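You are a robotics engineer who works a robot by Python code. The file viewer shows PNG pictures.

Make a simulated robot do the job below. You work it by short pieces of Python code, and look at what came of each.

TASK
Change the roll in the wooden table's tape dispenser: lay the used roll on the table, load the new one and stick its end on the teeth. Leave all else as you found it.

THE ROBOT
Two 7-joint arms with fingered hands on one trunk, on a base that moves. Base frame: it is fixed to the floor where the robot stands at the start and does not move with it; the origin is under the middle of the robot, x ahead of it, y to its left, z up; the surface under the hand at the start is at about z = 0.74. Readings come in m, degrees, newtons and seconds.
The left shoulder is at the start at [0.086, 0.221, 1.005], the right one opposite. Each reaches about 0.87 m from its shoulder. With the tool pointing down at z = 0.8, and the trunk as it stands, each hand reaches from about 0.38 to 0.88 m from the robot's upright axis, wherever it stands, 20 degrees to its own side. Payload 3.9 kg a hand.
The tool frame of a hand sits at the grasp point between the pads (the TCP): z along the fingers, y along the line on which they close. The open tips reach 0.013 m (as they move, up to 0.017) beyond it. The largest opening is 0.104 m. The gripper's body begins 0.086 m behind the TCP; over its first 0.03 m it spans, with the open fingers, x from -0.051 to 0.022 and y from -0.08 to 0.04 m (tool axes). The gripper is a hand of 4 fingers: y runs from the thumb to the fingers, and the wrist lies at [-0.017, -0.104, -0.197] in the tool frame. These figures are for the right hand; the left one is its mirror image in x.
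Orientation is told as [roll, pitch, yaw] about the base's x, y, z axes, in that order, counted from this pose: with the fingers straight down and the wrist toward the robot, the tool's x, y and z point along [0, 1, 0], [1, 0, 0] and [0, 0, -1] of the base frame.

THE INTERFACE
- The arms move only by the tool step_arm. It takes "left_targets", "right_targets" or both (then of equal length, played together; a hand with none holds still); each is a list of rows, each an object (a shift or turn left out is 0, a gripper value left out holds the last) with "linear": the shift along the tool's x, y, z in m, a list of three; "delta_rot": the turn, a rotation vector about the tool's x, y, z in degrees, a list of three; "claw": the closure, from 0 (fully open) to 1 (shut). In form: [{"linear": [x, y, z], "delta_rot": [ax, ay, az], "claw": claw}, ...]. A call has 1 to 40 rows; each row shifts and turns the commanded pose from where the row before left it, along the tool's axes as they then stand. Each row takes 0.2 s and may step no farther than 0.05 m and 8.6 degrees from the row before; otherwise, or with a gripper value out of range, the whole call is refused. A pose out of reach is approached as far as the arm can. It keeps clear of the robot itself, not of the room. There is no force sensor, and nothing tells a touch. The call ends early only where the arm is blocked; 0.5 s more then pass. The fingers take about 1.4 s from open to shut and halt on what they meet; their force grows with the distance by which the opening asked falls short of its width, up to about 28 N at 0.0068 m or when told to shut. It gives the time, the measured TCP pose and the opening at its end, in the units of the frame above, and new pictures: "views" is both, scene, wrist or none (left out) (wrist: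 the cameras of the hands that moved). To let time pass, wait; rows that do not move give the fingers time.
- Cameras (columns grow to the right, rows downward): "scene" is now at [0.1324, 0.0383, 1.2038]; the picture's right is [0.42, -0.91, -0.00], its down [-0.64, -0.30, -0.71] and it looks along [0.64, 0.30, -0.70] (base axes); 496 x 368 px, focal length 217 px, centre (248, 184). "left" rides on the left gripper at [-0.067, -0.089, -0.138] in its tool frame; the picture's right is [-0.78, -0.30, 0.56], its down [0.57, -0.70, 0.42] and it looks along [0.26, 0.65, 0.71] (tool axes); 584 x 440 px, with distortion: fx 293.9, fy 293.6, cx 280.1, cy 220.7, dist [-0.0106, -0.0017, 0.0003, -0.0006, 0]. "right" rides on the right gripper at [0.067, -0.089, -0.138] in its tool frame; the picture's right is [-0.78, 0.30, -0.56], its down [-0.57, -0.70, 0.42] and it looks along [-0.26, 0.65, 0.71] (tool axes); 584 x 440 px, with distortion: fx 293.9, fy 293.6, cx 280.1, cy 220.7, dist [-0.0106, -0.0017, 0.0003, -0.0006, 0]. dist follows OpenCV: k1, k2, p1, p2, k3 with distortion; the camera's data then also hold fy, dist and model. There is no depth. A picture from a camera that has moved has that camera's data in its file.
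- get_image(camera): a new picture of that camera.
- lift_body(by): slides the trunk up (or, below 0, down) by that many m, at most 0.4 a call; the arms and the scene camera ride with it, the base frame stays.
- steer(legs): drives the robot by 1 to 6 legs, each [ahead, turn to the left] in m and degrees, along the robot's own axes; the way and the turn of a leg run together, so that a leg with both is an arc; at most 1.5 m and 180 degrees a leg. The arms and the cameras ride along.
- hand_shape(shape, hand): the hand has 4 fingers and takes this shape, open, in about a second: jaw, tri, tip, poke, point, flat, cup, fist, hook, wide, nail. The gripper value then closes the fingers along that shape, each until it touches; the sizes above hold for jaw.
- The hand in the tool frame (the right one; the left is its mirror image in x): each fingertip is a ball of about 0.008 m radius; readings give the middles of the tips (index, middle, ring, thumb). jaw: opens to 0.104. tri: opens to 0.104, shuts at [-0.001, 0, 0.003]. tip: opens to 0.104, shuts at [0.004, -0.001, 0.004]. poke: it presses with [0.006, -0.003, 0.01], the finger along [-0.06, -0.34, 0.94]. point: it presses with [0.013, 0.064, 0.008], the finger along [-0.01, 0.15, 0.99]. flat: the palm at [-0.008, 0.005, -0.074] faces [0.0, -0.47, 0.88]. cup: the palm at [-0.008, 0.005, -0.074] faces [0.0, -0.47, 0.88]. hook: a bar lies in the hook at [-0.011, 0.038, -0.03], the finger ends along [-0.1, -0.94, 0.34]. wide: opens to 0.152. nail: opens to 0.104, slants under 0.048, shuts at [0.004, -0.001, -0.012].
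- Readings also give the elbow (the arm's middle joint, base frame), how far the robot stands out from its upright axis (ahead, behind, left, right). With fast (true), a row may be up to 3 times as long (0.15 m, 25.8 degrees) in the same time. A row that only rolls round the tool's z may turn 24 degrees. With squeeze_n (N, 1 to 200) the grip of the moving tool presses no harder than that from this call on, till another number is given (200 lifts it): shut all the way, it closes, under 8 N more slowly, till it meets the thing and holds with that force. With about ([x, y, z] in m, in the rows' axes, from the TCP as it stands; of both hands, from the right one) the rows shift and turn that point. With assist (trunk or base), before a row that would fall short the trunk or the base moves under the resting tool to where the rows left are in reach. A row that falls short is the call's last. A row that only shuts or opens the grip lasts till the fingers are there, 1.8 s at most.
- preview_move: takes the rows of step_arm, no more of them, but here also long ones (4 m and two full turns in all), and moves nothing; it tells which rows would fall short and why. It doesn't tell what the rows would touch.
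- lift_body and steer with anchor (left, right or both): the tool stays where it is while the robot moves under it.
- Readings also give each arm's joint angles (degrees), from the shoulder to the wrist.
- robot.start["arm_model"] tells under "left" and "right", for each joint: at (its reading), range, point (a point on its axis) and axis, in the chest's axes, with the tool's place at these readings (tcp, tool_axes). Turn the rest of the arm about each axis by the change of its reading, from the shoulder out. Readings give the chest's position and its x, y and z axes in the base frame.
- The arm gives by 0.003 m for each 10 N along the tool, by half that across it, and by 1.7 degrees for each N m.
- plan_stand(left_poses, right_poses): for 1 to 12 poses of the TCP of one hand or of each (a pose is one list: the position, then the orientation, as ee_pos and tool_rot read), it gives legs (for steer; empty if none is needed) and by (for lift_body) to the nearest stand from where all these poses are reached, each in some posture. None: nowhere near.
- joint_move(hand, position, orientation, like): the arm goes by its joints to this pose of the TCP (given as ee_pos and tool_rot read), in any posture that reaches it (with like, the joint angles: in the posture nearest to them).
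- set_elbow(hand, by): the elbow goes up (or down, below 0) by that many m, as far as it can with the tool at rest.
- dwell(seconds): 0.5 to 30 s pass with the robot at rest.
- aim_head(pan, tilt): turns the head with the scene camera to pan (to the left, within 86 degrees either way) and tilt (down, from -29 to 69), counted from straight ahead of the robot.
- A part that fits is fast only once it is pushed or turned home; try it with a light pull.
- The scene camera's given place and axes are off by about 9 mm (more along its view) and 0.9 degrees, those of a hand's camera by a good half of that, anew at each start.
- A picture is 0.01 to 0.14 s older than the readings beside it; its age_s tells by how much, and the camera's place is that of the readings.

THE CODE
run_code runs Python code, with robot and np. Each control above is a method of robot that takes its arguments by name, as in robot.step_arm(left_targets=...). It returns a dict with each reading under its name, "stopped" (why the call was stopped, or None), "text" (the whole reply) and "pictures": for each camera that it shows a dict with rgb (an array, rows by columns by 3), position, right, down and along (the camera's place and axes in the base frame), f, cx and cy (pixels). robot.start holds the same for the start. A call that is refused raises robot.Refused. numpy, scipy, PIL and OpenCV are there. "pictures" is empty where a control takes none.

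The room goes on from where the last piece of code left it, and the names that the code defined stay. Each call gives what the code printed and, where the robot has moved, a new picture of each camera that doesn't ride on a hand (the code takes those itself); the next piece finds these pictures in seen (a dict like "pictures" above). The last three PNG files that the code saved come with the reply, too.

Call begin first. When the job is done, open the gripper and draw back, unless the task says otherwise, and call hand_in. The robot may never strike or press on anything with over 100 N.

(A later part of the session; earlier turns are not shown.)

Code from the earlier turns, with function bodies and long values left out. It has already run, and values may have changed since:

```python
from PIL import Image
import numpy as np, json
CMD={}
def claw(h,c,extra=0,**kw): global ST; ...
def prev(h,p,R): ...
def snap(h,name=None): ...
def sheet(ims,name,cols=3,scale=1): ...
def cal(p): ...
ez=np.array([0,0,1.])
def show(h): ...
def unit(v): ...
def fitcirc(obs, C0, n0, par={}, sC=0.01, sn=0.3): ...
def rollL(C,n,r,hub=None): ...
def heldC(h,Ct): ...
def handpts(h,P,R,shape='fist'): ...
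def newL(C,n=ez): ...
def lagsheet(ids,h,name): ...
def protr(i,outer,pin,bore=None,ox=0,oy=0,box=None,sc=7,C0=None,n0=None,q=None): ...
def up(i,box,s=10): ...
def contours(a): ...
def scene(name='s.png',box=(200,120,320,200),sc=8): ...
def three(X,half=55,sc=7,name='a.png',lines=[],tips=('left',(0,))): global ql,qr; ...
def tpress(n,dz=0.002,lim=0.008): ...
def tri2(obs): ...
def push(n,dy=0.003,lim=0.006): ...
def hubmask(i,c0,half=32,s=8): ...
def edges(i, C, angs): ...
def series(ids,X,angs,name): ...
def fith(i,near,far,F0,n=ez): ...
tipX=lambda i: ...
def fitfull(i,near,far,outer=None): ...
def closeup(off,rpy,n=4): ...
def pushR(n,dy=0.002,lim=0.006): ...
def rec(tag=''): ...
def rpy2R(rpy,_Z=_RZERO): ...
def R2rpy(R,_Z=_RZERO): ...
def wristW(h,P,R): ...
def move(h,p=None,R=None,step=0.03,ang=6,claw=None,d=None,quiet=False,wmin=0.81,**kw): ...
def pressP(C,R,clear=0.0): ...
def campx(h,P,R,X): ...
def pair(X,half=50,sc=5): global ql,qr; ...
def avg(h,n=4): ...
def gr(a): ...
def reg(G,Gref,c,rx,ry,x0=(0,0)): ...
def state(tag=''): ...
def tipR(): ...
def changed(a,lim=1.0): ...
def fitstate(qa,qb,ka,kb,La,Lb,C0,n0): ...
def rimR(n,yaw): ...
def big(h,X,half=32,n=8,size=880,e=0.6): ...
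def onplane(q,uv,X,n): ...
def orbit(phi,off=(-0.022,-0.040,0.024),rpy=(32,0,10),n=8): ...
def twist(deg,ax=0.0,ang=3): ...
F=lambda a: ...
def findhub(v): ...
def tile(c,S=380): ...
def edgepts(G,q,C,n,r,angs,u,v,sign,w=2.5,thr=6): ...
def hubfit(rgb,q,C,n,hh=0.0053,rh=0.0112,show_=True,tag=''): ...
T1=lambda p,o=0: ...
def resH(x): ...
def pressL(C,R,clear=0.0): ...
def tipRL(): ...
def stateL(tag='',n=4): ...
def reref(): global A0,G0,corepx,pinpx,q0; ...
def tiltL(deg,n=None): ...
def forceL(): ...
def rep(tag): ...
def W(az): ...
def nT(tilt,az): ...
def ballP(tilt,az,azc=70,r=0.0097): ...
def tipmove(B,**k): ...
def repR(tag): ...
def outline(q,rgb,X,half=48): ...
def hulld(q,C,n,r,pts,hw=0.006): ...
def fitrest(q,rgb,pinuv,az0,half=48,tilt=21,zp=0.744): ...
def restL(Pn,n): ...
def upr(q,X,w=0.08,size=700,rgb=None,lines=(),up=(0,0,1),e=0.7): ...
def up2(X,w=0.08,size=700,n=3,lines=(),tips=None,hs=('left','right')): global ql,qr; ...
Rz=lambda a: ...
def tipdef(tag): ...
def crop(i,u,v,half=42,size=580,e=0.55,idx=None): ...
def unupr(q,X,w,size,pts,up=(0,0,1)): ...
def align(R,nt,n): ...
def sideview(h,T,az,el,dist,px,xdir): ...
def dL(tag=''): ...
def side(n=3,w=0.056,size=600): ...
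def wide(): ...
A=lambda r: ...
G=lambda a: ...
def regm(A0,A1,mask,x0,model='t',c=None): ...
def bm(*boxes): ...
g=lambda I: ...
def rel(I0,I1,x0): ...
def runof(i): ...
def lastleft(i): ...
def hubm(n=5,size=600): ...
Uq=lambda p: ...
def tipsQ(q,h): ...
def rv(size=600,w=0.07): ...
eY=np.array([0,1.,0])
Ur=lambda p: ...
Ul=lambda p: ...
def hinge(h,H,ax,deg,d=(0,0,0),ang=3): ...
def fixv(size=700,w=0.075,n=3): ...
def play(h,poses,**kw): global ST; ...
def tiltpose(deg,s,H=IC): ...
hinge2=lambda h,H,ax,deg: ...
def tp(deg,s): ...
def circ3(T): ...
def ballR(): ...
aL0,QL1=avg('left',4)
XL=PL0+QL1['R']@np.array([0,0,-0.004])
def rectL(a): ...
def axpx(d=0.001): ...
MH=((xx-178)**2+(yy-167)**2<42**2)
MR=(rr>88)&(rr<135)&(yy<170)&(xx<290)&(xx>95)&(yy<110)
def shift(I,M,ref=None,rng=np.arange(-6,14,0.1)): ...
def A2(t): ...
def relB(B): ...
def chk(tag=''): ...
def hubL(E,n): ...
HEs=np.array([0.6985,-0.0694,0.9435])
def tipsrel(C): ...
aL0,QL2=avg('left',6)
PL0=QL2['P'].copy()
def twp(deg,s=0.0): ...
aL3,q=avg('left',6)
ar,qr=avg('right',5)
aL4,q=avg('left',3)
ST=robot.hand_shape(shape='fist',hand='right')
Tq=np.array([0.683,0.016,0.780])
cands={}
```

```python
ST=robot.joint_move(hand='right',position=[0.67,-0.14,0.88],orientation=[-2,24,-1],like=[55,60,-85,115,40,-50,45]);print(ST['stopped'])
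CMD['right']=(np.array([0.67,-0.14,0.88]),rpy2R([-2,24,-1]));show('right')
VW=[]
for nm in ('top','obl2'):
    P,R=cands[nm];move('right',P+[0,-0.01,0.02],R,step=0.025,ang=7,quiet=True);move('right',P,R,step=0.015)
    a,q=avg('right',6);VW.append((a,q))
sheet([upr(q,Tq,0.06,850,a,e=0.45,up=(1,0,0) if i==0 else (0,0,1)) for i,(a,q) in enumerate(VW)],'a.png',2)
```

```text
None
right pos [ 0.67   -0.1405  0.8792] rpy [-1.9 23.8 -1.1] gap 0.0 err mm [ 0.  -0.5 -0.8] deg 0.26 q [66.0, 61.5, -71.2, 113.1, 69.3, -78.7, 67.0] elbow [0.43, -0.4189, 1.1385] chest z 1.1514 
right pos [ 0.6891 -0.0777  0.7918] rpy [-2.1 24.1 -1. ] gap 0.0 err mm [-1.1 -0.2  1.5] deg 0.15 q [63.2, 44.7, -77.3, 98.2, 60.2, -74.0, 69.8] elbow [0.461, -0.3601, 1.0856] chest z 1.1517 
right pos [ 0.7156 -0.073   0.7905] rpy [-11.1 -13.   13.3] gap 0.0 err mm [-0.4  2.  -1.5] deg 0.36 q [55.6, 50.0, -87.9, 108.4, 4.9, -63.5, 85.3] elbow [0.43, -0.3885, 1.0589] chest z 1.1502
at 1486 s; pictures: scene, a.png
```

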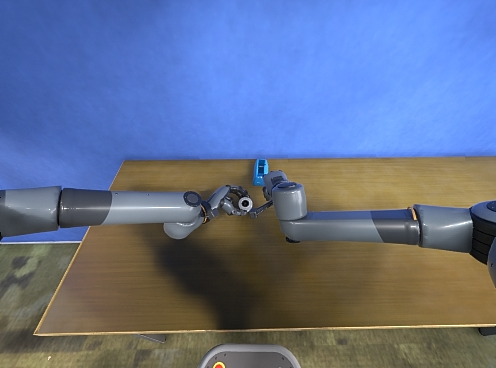

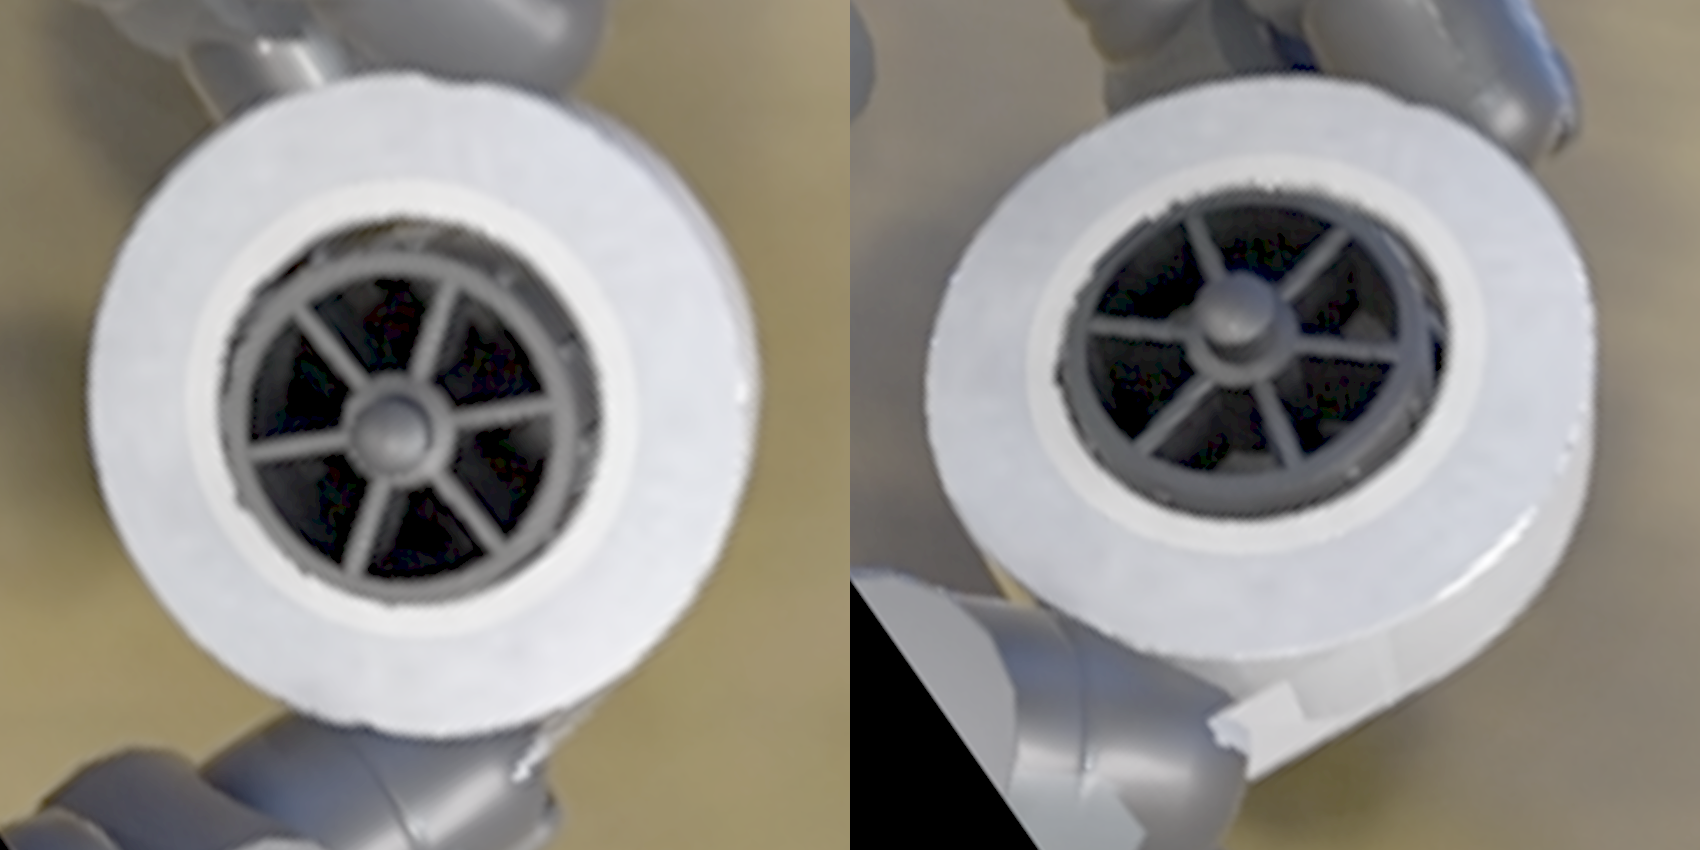

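```python
o0=unupr(VW[0][1],Tq,0.06,850,[(90,400),(115,245),(200,135),(380,72),(560,105),(680,215),(743,380),(715,560),(600,680),(440,737),(270,700),(140,570)],up=(1,0,0))
c0=unupr(VW[0][1],Tq,0.06,850,[(222,380),(250,295),(320,237),(410,218),(510,243),(580,315),(603,410),(585,495),(530,565)],up=(1,0,0))
o1=unupr(VW[1][1],Tq,0.06,850,[(78,390),(120,250),(260,125),(440,73),(620,125),(730,260),(735,400),(660,540),(520,635),(380,658),(220,615),(110,510)])
c1=unupr(VW[1][1],Tq,0.06,850,[(215,400),(260,475),(370,517),(480,500),(570,425),(598,330),(570,255),(500,205)])
Ct_,nt_,par=fitcirc([(VW[0][1],o0,0,'r'),(VW[0][1],c0,0,'ri'),(VW[1][1],o1,0,'r'),(VW[1][1],c1,0,'ri')],Tq,ez,{'r':0.0223,'ri':0.0128})
ql=cal(snap('left'));print(ql['P'],R2rpy(ql['R']))
CtU=ql['R'].T@(Ct_-nt_*0.006-ql['P']);ntU=ql['R'].T@nt_;print('tool centre',CtU,'n',ntU)
Rlev=align(ql['R'],ntU,ez);print(R2rpy(Rlev))
NCp=np.array([0.6225,-0.189,0.7478])
for yaw in (0,-15,-30):
    R=Rz(yaw)@Rlev;P=NCp+[0,0,0.03]-R@CtU
    print(yaw,np.round(R2rpy(R)),wristW('left',P,R),prev('left',P,R)['text'][:150].replace('\n',' '))
```

```text
C [0.6834 0.017  0.7875] n [-0.2109  0.0749  0.9746] {'r': 0.0228, 'ri': 0.0131} rms px 1.45 sd mm [0.1 0.1 0.3] deg [0.9 1.1]
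[0.6829 0.0189 0.7799] [-49.7373  -9.4855  -0.2325]
tool centre [-0.0026  0.0019  0.0009] n [-0.7123 -0.0477 -0.7003]
[-45.4867   2.7344  -0.4843]
left hand would fall short: row 3, 4, 5 (row 3: joint 5 at its end (1 is at the shoulder); short by 0.03 m and 2.0 degrees; the last pose is in reach with the trunk moved by 0.1 m; with assist the robot looks for a place from which the rows are in reach)
left fingertips at the last pose, as now bent (base frame): [[0.649, -0.197, 0.774], [0.64, -0.183, 0.761], [0.619, -0.121, 0.796], [0.596, -0.188, 0.771]]
0 [-45.   3.  -0.] [ 0.5239 -0.0333  0.9075] left hand would fall short: row 3, 4, 5 (row 3: joint 5 at its end (1 is at the shoulder); short by 0.03 m and 2.0 degrees; the last pose is in reach 
left hand would fall short: row 3, 4, 5 (row 3: the arm would meet the other arm; short by 0.01 m and 1.0 degrees; the last pose is in reach with the trunk moved by 0.1 m; with assist the robot looks for a place from which the rows are in reach)
left fingertips at the last pose, as now bent (base frame): [[0.646, -0.203, 0.774], [0.642, -0.187, 0.761], [0.637, -0.122, 0.796], [0.597, -0.181, 0.771]]
-15 [-45.   3. -15.] [ 0.5676 -0.0131  0.9075] left hand would fall short: row 3, 4, 5 (row 3: the arm would meet the other arm; short by 0.01 m and 1.0 degrees; the last pose is in reach with the 
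left hand would fall short: row 4, 5 (row 4: the arm would meet the other arm; short by 0.019 m and 3.0 degrees; the last pose is in reach with the trunk moved by 0.1 m; with assist the robot looks for a place from which the rows are in reach)
left fingertips at the last pose, as now bent (base frame): [[0.642, -0.209, 0.774], [0.642, -0.192, 0.76], [0.654, -0.128, 0.796], [0.601, -0.174, 0.771]]
-30 [-45.   3. -30.] [ 0.615  -0.0049  0.9075] left hand would fall short: row 4, 5 (row 4: the arm would meet the other arm; short by 0.019 m and 3.0 degrees; the last pose is in reach with the tr
at 1486 s; pictures: scene
```

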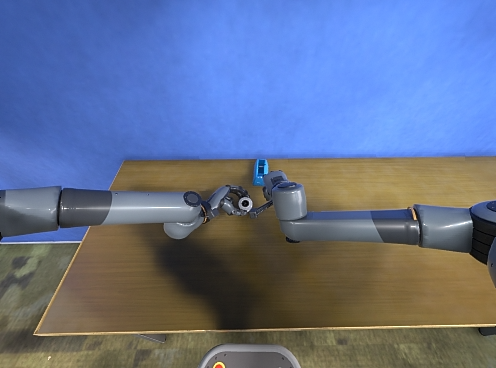

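```python
move('right',d=[0,-0.06,0.07],step=0.03,quiet=True)
P,R=sideview('right',NCp,-110,65,0.15,(110,200),unit(W(90)+ez*0.3))
move('right',P+[0,0,0.07],R,step=0.03,ang=7,quiet=True)
if handpts('right',P,R)[:,2].min()<0.765: P=P+[0,0,0.765-handpts('right',P,R)[:,2].min()]
move('right',P,R,step=0.02)
a,qN=avg('right',5);aN=a
Image.fromarray(upr(qN,NCp,0.08,800,a,newL(NCp),up=(1,0,0))).save('a.png')
for yaw in (-15,-30):
    R=Rz(yaw)@Rlev;P=NCp+[0,0,0.04]-R@CtU
    print(yaw,np.round(R2rpy(R)),wristW('left',P,R),prev('left',P,R)['text'][:10].replace('\n',' '))
```

```text
-110 65 (110, 200) P [ 0.6297 -0.2784  0.7263] rpy [13. 19.  4.] wrist [ 0.5963 -0.3422  0.9378] fist low 0.711 cam z 0.897 fist-T 0.077
right pos [ 0.6296 -0.2782  0.7813] rpy [13.1 18.9  3.9] gap 0.0 err mm [-0.1  0.2  0.9] deg 0.24 q [56.0, 85.8, -85.7, 116.6, 71.0, -37.6, 53.5] elbow [0.3259, -0.4878, 1.1712] chest z 1.1541 
every row is in reach
left fingertips at the last pose, as now bent (base frame): [[0.646, -0.203, 0.784], [0.642, -0.187, 0.771], [0.637, -0.122, 0.806], [0.597, -0.182, 0.782]]
-15 [-45.   3. -15.] [ 0.5676 -0.0131  0.9175] every row 
every row is in reach
left fingertips at the last pose, as now bent (base frame): [[0.642, -0.209, 0.784], [0.642, -0.192, 0.77], [0.654, -0.128, 0.806], [0.6, -0.175, 0.782]]
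-30 [-45.   3. -30.] [ 0.615  -0.0049  0.9175] every row
at 1490 s; pictures: scene, a.png
```

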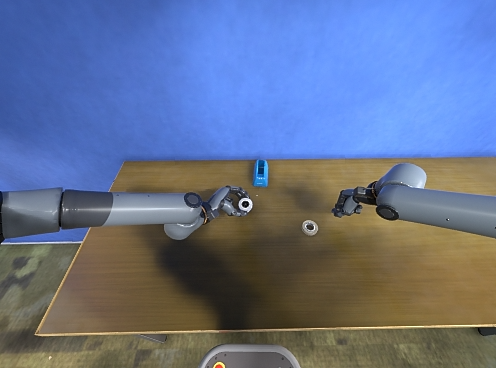

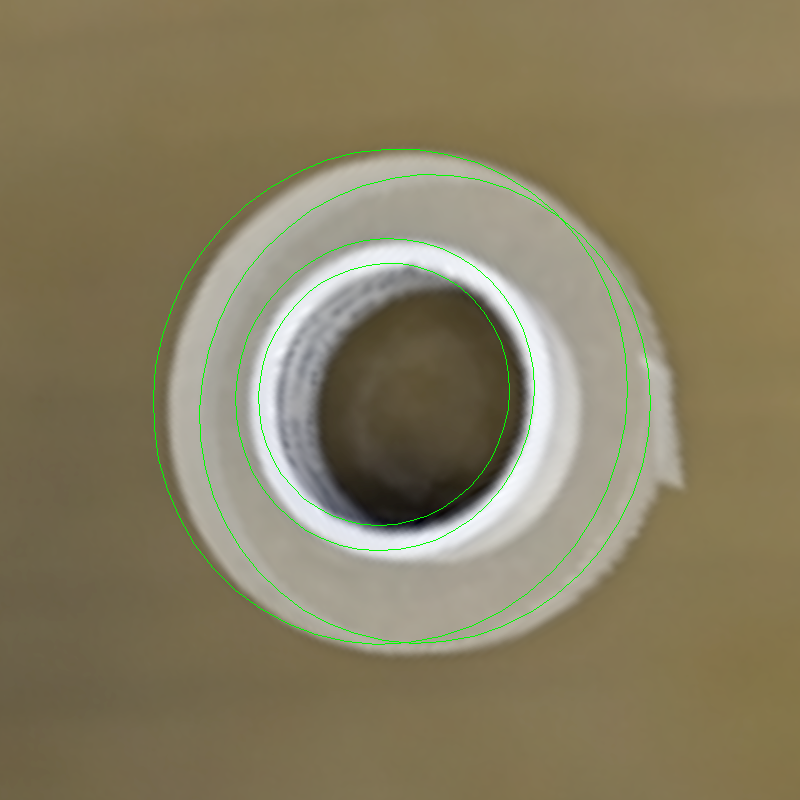

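```python
NCp=np.array([0.6219,-0.191,0.7478])
move('right',NCp+[0.005,-0.125,0.075],[62,-15,-10],step=0.025,ang=7)
RLp=Rz(-28)@Rlev
ERL=np.array([0.0027,-0.0014,-0.0025])
def lpose(z,dxy=(0,0)): return np.array([NCp[0]+dxy[0],NCp[1]+dxy[1],z])-RLp@CtU-ERL
move('left',d=[0,0,0.012],step=0.008,quiet=True)
move('left',lpose(0.795),RLp,step=0.014,ang=3)
move('left',lpose(0.785),step=0.006)
Cq=heldC('left',CtU);print(Cq,ST['left_fingertips'])
ims=up2(NCp+[0,0,0.02],0.10,750,4,lines=newL(NCp)+rollL(Cq,ez,0.0223,hub=(0.009,-0.0136)))
sheet(ims,'a.png',2)
```

```text
right pos [ 0.6275 -0.3156  0.8238] rpy [ 62.1 -15.1 -10. ] gap 0.0 err mm [0.6 0.4 1. ] deg 0.14 q [-17.6, 63.7, -1.7, 101.9, 150.1, -29.2, -34.8] elbow [0.1592, -0.4819, 1.0202] chest z 1.1469 
left pos [ 0.6203 -0.1871  0.7914] rpy [-45.4   3.1 -28.5] gap 0.0306 err mm [ 1.7 -0.6 -5. ] deg 0.38 q [97.9, 20.3, -118.1, 91.6, 145.5, 11.2, 23.2] elbow [0.5091, 0.1983, 1.1919] chest z 1.1469 
left pos [ 0.6194 -0.1875  0.781 ] rpy [-45.4   3.1 -28.5] gap 0.0306 err mm [ 0.8 -1.  -5.4] deg 0.38 q [96.1, 19.6, -118.0, 90.2, 144.5, 11.3, 22.9] elbow [0.5113, 0.1969, 1.1797] chest z 1.1474 
[ 0.62   -0.1906  0.7821] [[-0.0093, 0.0271, 0.0042], [0.0106, 0.0187, 0.0043], [0.0298, -0.0041, -0.0632], [0.0009, -0.0257, 0.003]]
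at 1497 s; pictures: scene, a.png
```

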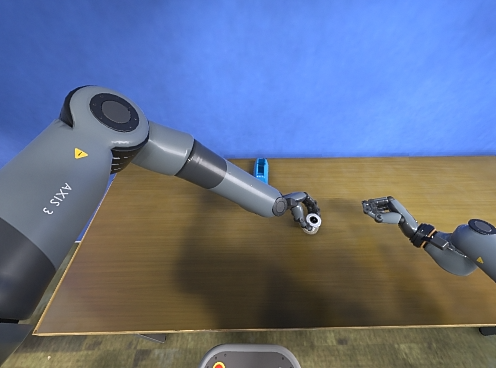

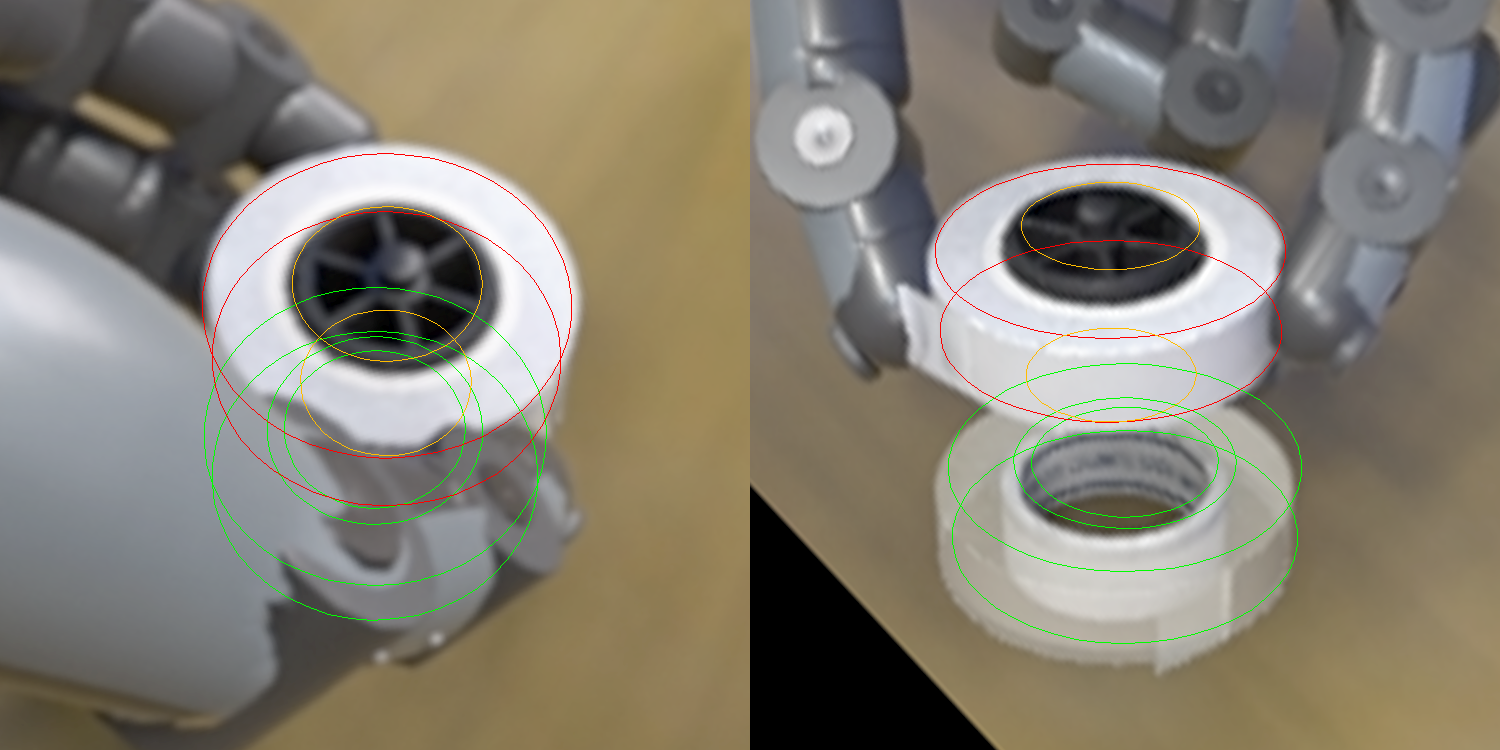

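```python
qS1=qr
T=NCp+[0,0,0.012]
P,R=sideview('right',T,205,20,0.175,(85,200),np.array([0,0,-1])+W(113)*2.2)
print(prev('right',P,R)['text'][:200])
```

```text
205 20 (85, 200) P [ 0.6347 -0.2782  0.8219] rpy [-36. -43.  45.] wrist [ 0.4272 -0.341   0.8756] fist low 0.78 cam z 0.814 fist-T 0.095
every row is in reach
right fingertips at the last pose, as now bent (base frame): [[0.585, -0.272, 0.848], [0.589, -0.289, 0.855], [0.589, -0.306, 0.865], [0.621, -0.251, 0.835]]
every row is in reach
right fingertips at the last pose, as now bent (base frame): [[0.585, -0.272, 0.848], [0.589, -0.289, 0.855], [0.589, -0.306, 0.865], [0.621, -0.251, 0.835]]
at 1497 s; pictures: scene
```

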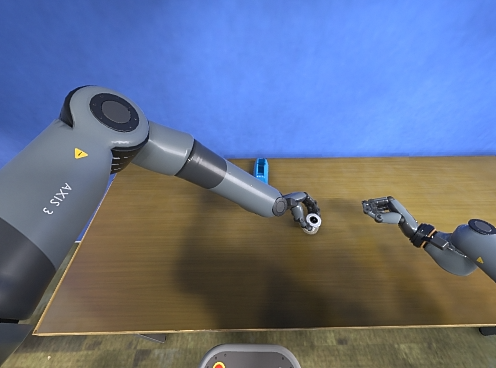

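```python
PSV,RSV=P,R
move('right',P+[0,-0.04,0.03],R,step=0.025,ang=7,quiet=True);move('right',P,R,step=0.02)
a,qS2=avg('right',4)
Cq=heldC('left',CtU)
sheet([upr(qS2,NCp+[0,0,0.02],0.08,800,a),upr(qS2,NCp+[0,0,0.02],0.08,800,a,newL(NCp)+rollL(Cq,ez,0.0223,hub=(0.009,-0.0136)))],'a.png',2)
```

```text
right pos [ 0.634  -0.2789  0.8215] rpy [-36.2 -42.9  45. ] gap 0.0 err mm [-0.7 -0.7 -0.4] deg 0.2 q [-22.5, 65.8, -16.0, 128.5, 111.3, 21.1, -86.0] elbow [0.1408, -0.4828, 1.0288] chest z 1.148
at 1501 s; pictures: scene, a.png
```

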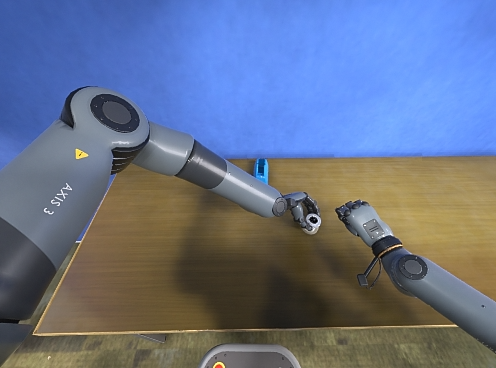

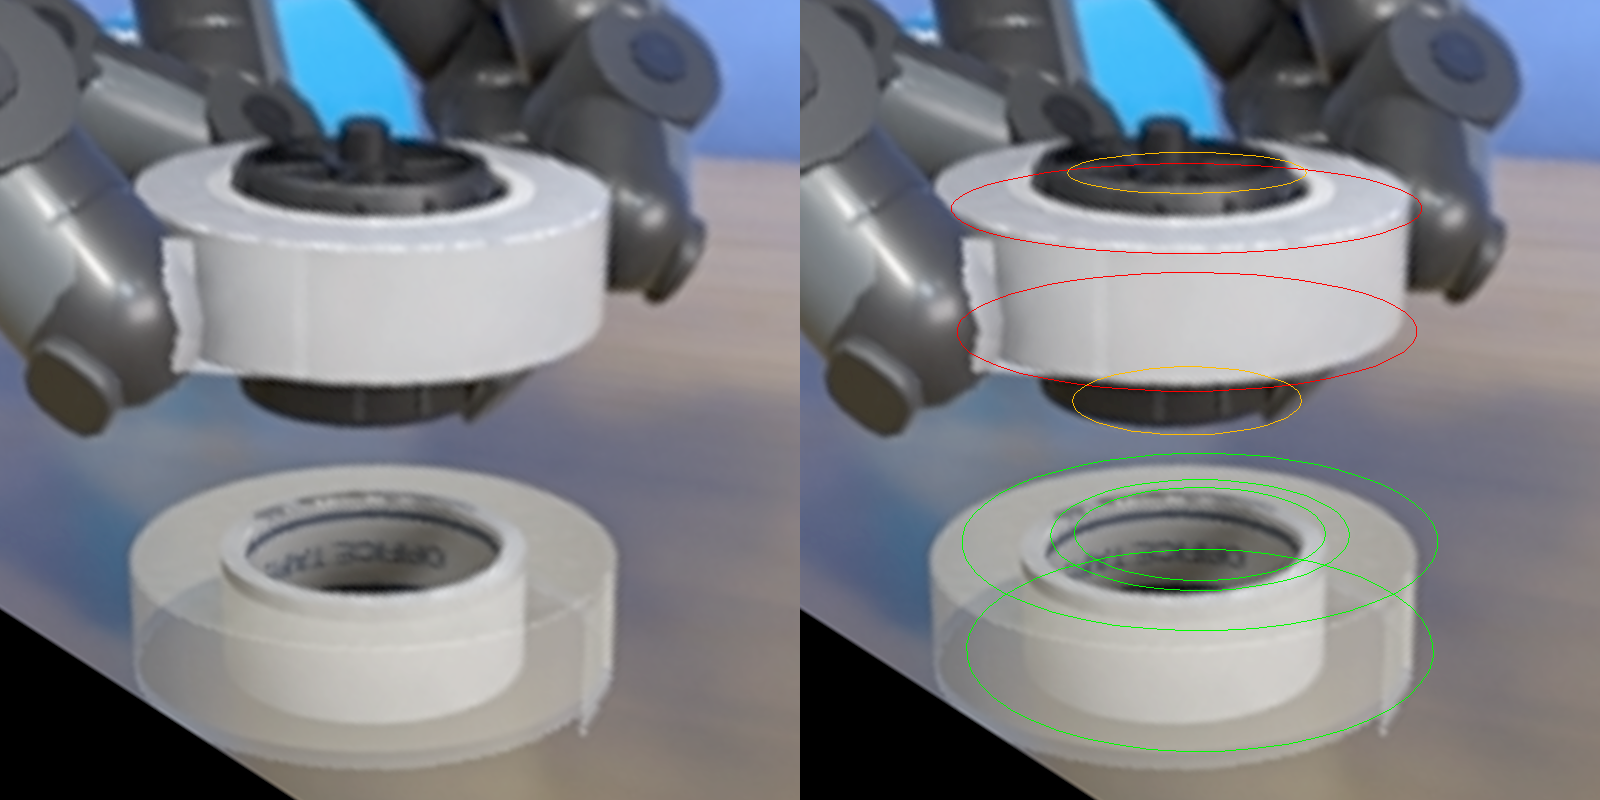

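```python
XS2=NCp+[0,0.002,0.015]
def sv(w=0.08,size=700,n=3):
    a,q=avg('right',n);return upr(qS2,XS2,w,size,a)
move('left',d=[0.0006,0,-0.009],step=0.004)
I1=sv()
move('left',d=[0,0,-0.002],step=0.004)
sheet([I1,sv()],'a.png',2);print(ST['left_fingertips'])
```

```text
left pos [ 0.6214 -0.1882  0.7722] rpy [-45.4   3.1 -28.5] gap 0.031 err mm [ 2.2 -1.7 -5.2] deg 0.38 q [94.4, 19.0, -117.8, 88.8, 143.5, 11.1, 22.8] elbow [0.5085, 0.1987, 1.1729] chest z 1.148 
left pos [ 0.6217 -0.1887  0.7717] rpy [-45.4   2.8 -28.6] gap 0.0312 err mm [ 2.5 -2.2 -3.7] deg 0.16 q [94.2, 18.9, -117.7, 88.5, 143.3, 11.2, 22.7] elbow [0.5093, 0.1937, 1.1702] chest z 1.1481 
[[-0.0093, 0.0271, 0.0042], [0.0116, 0.0175, 0.0028], [0.0298, -0.0041, -0.0632], [-0.0007, -0.0263, 0.0031]]
at 1503 s; pictures: scene, a.png
```

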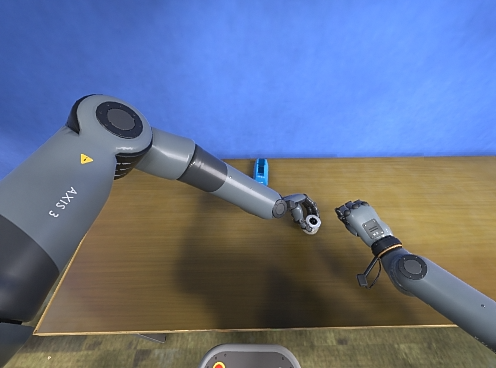

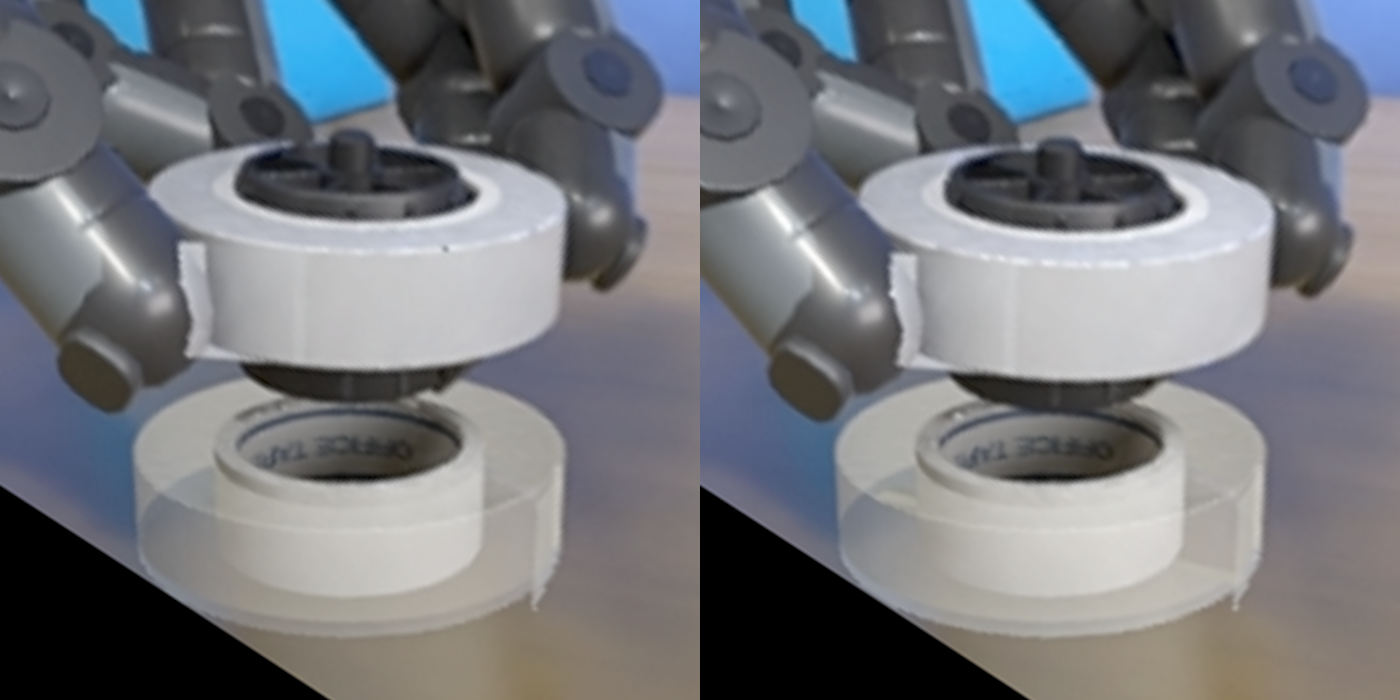

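```python
move('left',d=W(115)*0.0022-W(25)*0.001+[0,0,-0.002],step=0.004)
I1=sv()
move('left',d=[0,0,-0.0015],step=0.004)
I2=sv();a,ql=avg('left',3);Cq=heldC('left',CtU);print(Cq,ST['left_fingertips'])
sheet([I1,I2],'a.png',2)
```

```text
left pos [ 0.6199 -0.1863  0.772 ] rpy [-45.5   2.8 -28.3] gap 0.0318 err mm [ 2.5 -1.4 -1.4] deg 0.2 q [94.1, 19.2, -117.9, 89.1, 143.2, 11.7, 22.5] elbow [0.5093, 0.196, 1.1701] chest z 1.1481 
left pos [ 0.6198 -0.1864  0.7719] rpy [-45.5   2.5 -28.4] gap 0.0318 err mm [ 2.4 -1.5 -0. ] deg 0.25 q [94.0, 19.2, -117.8, 89.1, 143.1, 11.8, 22.5] elbow [0.511, 0.2001, 1.1699] chest z 1.1469 
[ 0.6204 -0.1895  0.773 ] [[-0.0087, 0.0258, 0.0045], [0.0112, 0.0189, 0.003], [0.0298, -0.0041, -0.0632], [0.0008, -0.0261, 0.0036]]
at 1504 s; pictures: scene, a.png
```

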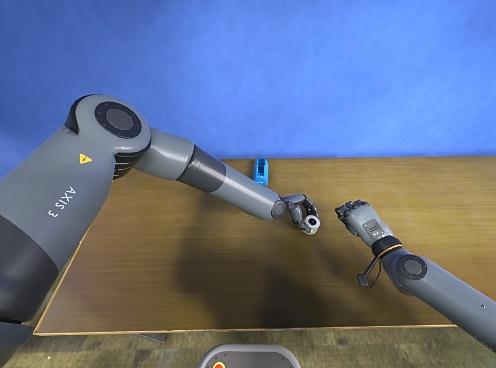

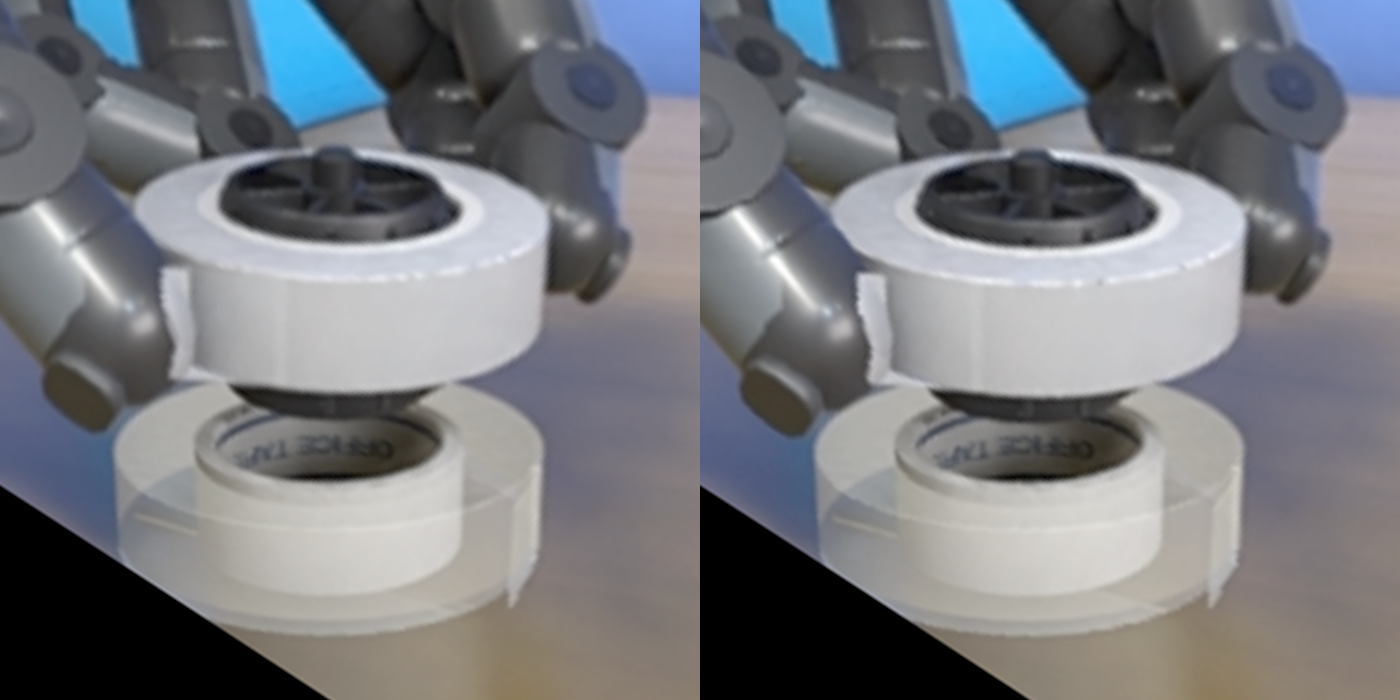

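```python
move('left',d=[0,0,0.0055],step=0.003)
I1=sv()
rows=[{'claw':c} for c in (0.72,0.68,0.64,0.60,0.56,0.52,0.48,0.44)]
ST=robot.step_arm(left_targets=rows+[{}]*2)
print(ST['left_fingertips'])
sheet([I1,sv()],'a.png',2)
```

```text
left pos [ 0.6183 -0.1865  0.7723] rpy [-45.4   3.1 -28.5] gap 0.0315 err mm [ 0.9 -1.6 -5.1] deg 0.38 q [94.6, 19.3, -118.0, 89.5, 143.7, 11.5, 22.7] elbow [0.5101, 0.198, 1.1713] chest z 1.1472 
[[-0.0097, 0.0369, 0.0034], [0.0106, 0.0365, 0.0023], [0.0302, -0.0068, -0.0538], [0.0, -0.0378, 0.003]]
at 1508 s; pictures: scene, a.png
```

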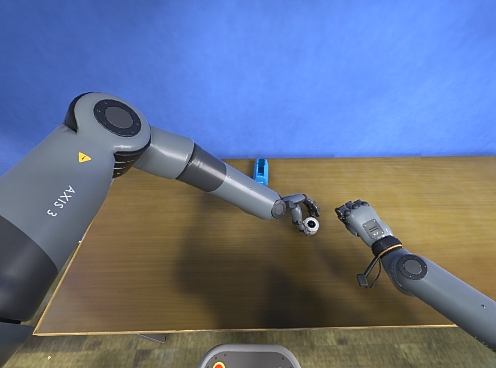

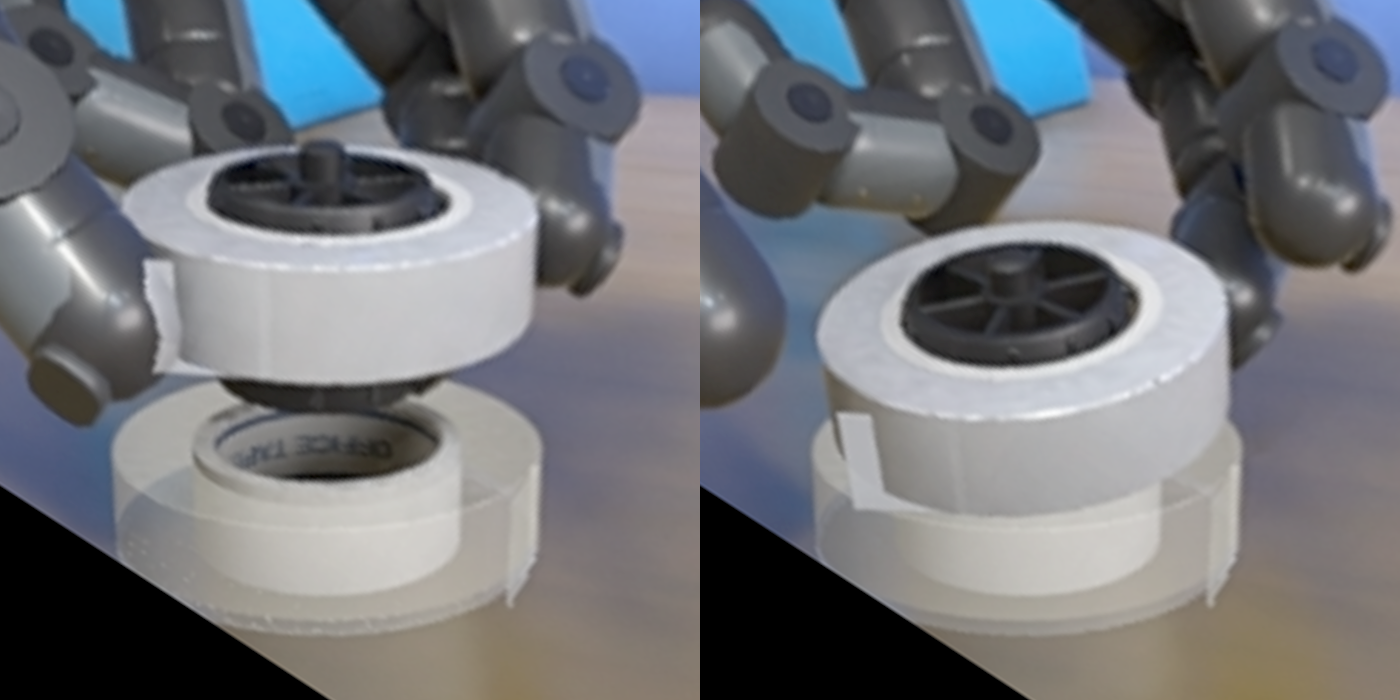

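```python
P,R=CMD['left'];move('left',d=-R[:,2]*0.03+[0,0,0.015],step=0.012,quiet=True)
move('left',d=[0,0.06,0.05],step=0.025)
a1,q1=avg('right',4)
P,R=sideview('right',NCp+[0,0,0.012],285,17,0.175,(85,200),np.array([0,0,-1])+W(193)*2.2)
print(prev('right',P,R)['text'][:200])
P2,R2=sideview('right',NCp+[0,0,0.012],270,25,0.17,(85,200),np.array([0,0,-1])*0+W(180)*1+ez*0.1)
```

```text
left pos [ 0.6316 -0.109   0.8587] rpy [-45.4   3.1 -28.5] gap 0.0569 err mm [ 3.1 -2.4 -4.7] deg 0.38 q [101.8, 40.0, -116.3, 106.2, 140.6, 5.4, 23.0] elbow [0.4939, 0.2848, 1.2384] chest z 1.1472 
285 17 (85, 200) P [ 0.7104 -0.1965  0.8211] rpy [-38. -45. 127.] wrist [ 0.7371 -0.4143  0.8633] fist low 0.777 cam z 0.805 fist-T 0.095
every row is in reach
right fingertips at the last pose, as now bent (base frame): [[0.696, -0.245, 0.845], [0.714, -0.245, 0.852], [0.731, -0.248, 0.861], [0.681, -0.205, 0.834]]
every row is in reach
right fingertips at the last pose, as now bent (base frame): [[0.696, -0.245, 0.845], [0.714, -0.245, 0.852], [0.731, -0.248, 0.861], [0.681, -0.205, 0.834]]
270 25 (85, 200) P [ 0.7198 -0.2252  0.781 ] rpy [ -2. -39.  76.] wrist [ 0.6819 -0.4272  0.8686] fist low 0.755 cam z 0.83 fist-T 0.093
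at 1510 s; pictures: scene
```

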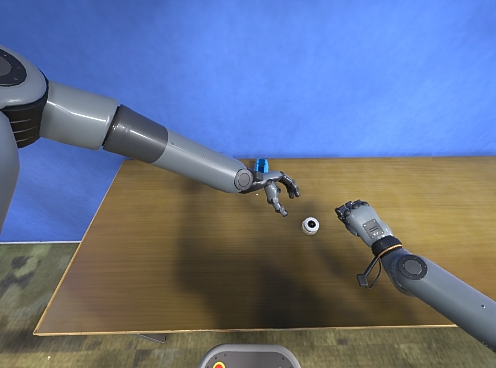

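```python
def orbitR(deg,H=None,n=None):
    H=NCp if H is None else H;P,R=CMD['right'];n=n or int(np.ceil(abs(deg)/7))
    play('right',[(H+Rz(deg*k/n)@(P-H),Rz(deg*k/n)@R) for k in range(1,n+1)]);show('right')
orbitR(75)
a2,q2=avg('right',4)
XS3=NCp+[-0.002,0.003,0.012]
sheet([upr(q1,XS3,0.07,800,a1),upr(q2,XS3,0.07,800,a2)],'a.png',2)
```

```text
right pos [ 0.7091 -0.2019  0.8215] rpy [-36.1 -42.8 120.2] gap 0.0 err mm [-0.3 -0.7 -0.4] deg 0.22 q [49.5, 52.1, -86.0, 47.6, 6.0, 87.3, 25.1] elbow [0.4096, -0.4047, 1.0385] chest z 1.1479
at 1513 s; pictures: scene, a.png
```

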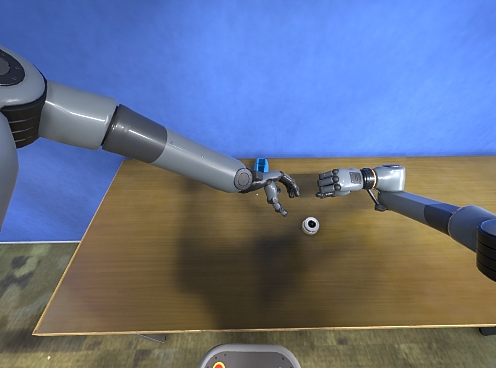

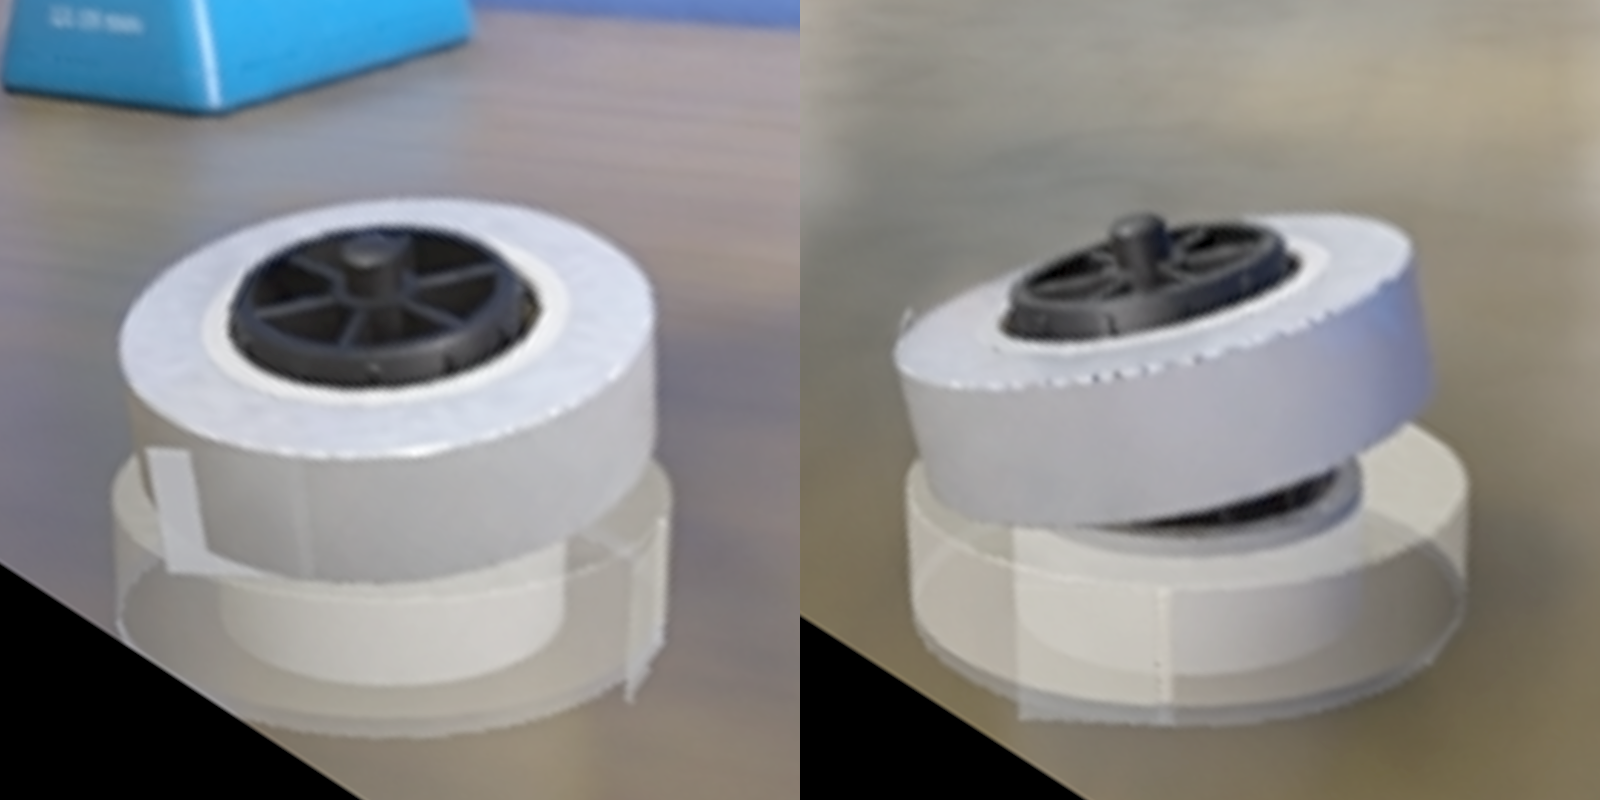

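```python
move('right',d=[0,-0.08,0.05],step=0.025,quiet=True)
ST=robot.joint_move(hand='right',position=[0.627,-0.335,0.86],orientation=[62,-15,-10],like=[-17.6,63.7,-1.7,101.9,150.1,-29.2,-34.8]);print(ST['stopped'])
CMD['right']=(np.array([0.627,-0.335,0.86]),rpy2R([62,-15,-10]))
move('right',[0.625,-0.325,0.815],step=0.02)
ST=robot.joint_move(hand='left',position=[0.625,-0.16,0.87],orientation=[0,0,-15],like=[41,37,-65,107,33,-56,33]);print(ST['stopped'])
CMD['left']=(np.array([0.625,-0.16,0.87]),rpy2R([0,0,-15]));show('left')
claw('left',0.72)
NC2=NCp+[-0.001,0.002,0]
move('left',[NC2[0]-0.002,NC2[1]+0.001,0.805],step=0.02)
ims=up2(NC2+[0,0,0.012],0.11,750,4,lines=newL(NC2),tips=('left',(0,1,3)))
sheet(ims,'a.png',2)
```

```text
None
right pos [ 0.6251 -0.3237  0.817 ] rpy [ 62.1 -15.1 -10. ] gap 0.0 err mm [0.1 1.3 2. ] deg 0.14 q [-19.0, 56.6, 3.1, 102.2, 137.6, -32.8, -27.3] elbow [0.1495, -0.4645, 0.993] chest z 1.148 
None
left pos [ 0.6249 -0.1608  0.8702] rpy [  0.1   0.1 -15. ] gap 0.0569 err mm [-0.1 -0.8  0.2] deg 0.14 q [53.6, 11.7, -67.4, 100.6, 19.1, -89.5, 71.5] elbow [0.453, 0.2125, 0.9893] chest z 1.1475 
left gap 0.0274 tips [[-0.0091, 0.0218, 0.0036], [0.0108, 0.0221, 0.0038], [0.0302, -0.0068, -0.0538], [-0.0005, -0.023, 0.0042]] None
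left pos [ 0.6204 -0.1876  0.8054] rpy [  0.1   0.1 -15. ] gap 0.028 err mm [1.5 0.4 0.4] deg 0.14 q [51.2, 6.5, -73.4, 90.3, 14.4, -81.9, 74.6] elbow [0.4407, 0.1928, 0.9725] chest z 1.1476
at 1526 s; pictures: scene, a.png
```

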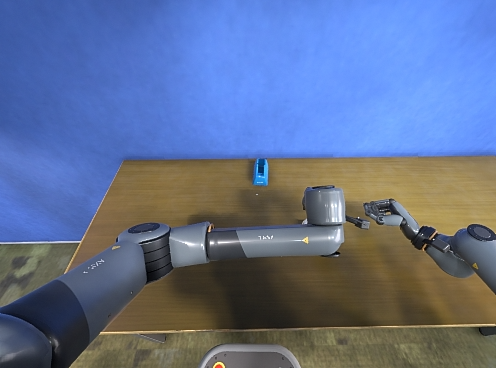

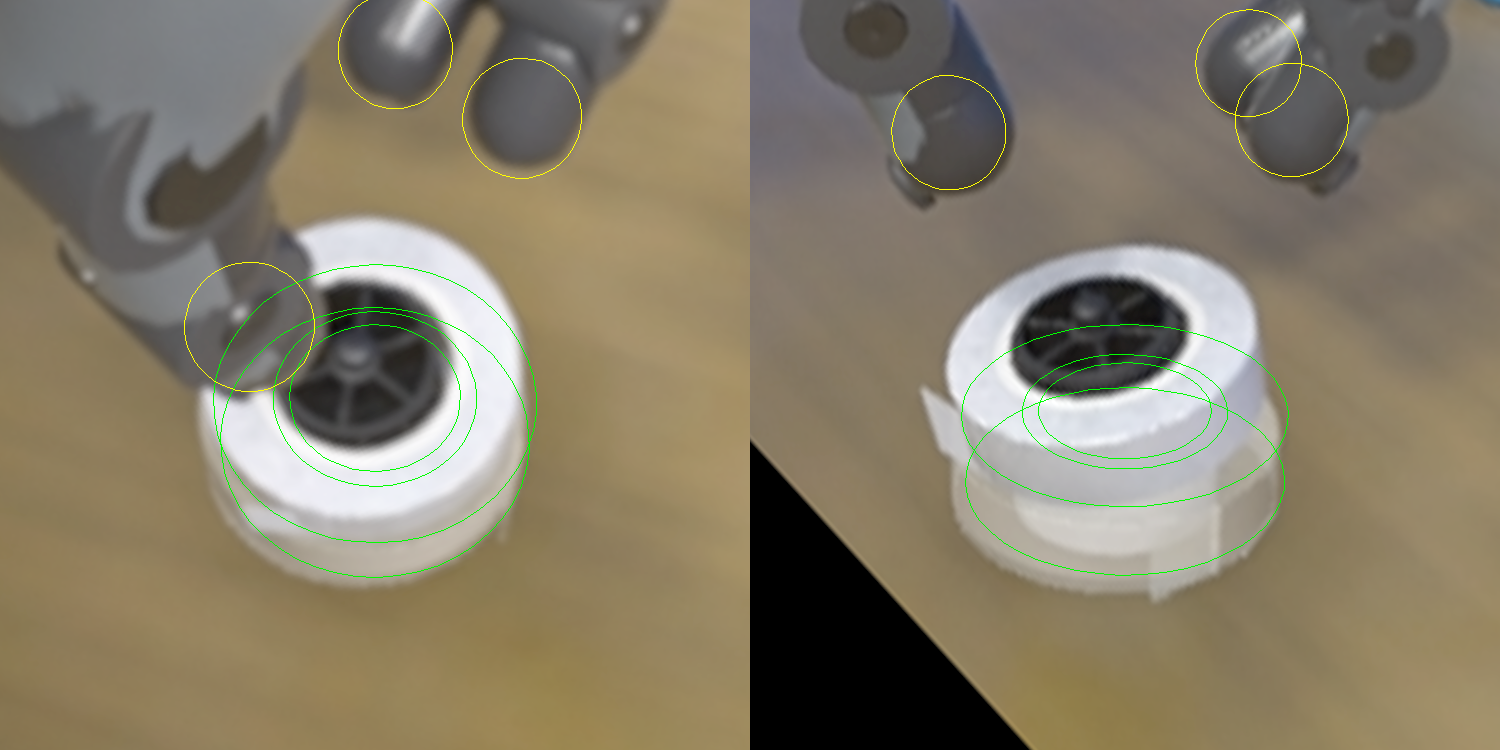

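```python
NC2=np.array([0.619,-0.188,0.7478]);QR3=qr
claw('left',0.8,extra=2)
move('left',[NC2[0]-0.0015,NC2[1],0.789],step=0.008)
ims=[]
for z in (0.783,0.779,0.777):
    move('left',[NC2[0]-0.0015,NC2[1],z],step=0.003)
    a,q=avg('right',2);ims.append(upr(QR3,NC2+[0,0,0.012],0.09,600,a))
sheet(ims,'a.png',3)
```

```text
left gap 0.0197 tips [[-0.008, 0.0176, 0.0034], [0.0116, 0.0179, 0.004], [0.0302, -0.0068, -0.0538], [0.0003, -0.0193, 0.003]] None
left pos [ 0.6177 -0.1888  0.7887] rpy [  0.1   0.1 -15. ] gap 0.0206 err mm [ 0.2 -0.8 -0.3] deg 0.14 q [50.0, 6.3, -74.7, 88.8, 13.1, -80.2, 75.4] elbow [0.4339, 0.1924, 0.9654] chest z 1.1475 
left pos [ 0.6177 -0.189   0.7839] rpy [  0.1   0.1 -15. ] gap 0.0206 err mm [ 0.2 -1.   0.9] deg 0.14 q [49.7, 6.2, -75.1, 88.3, 12.7, -79.7, 75.7] elbow [0.4327, 0.1919, 0.9655] chest z 1.1476 
left pos [ 0.6169 -0.1896  0.7806] rpy [  0.1   0.1 -15. ] gap 0.0207 err mm [-0.6 -1.6  1.6] deg 0.14 q [49.5, 6.0, -75.3, 87.8, 12.5, -79.2, 75.8] elbow [0.4304, 0.1924, 0.9613] chest z 1.1476 
left pos [ 0.6175 -0.1886  0.7777] rpy [  0.1   0.1 -15. ] gap 0.0206 err mm [ 0.  -0.6  0.7] deg 0.14 q [49.4, 6.1, -75.5, 87.6, 12.4, -78.9, 75.8] elbow [0.43, 0.1908, 0.9644] chest z 1.1475
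at 1530 s; pictures: scene, a.png
```

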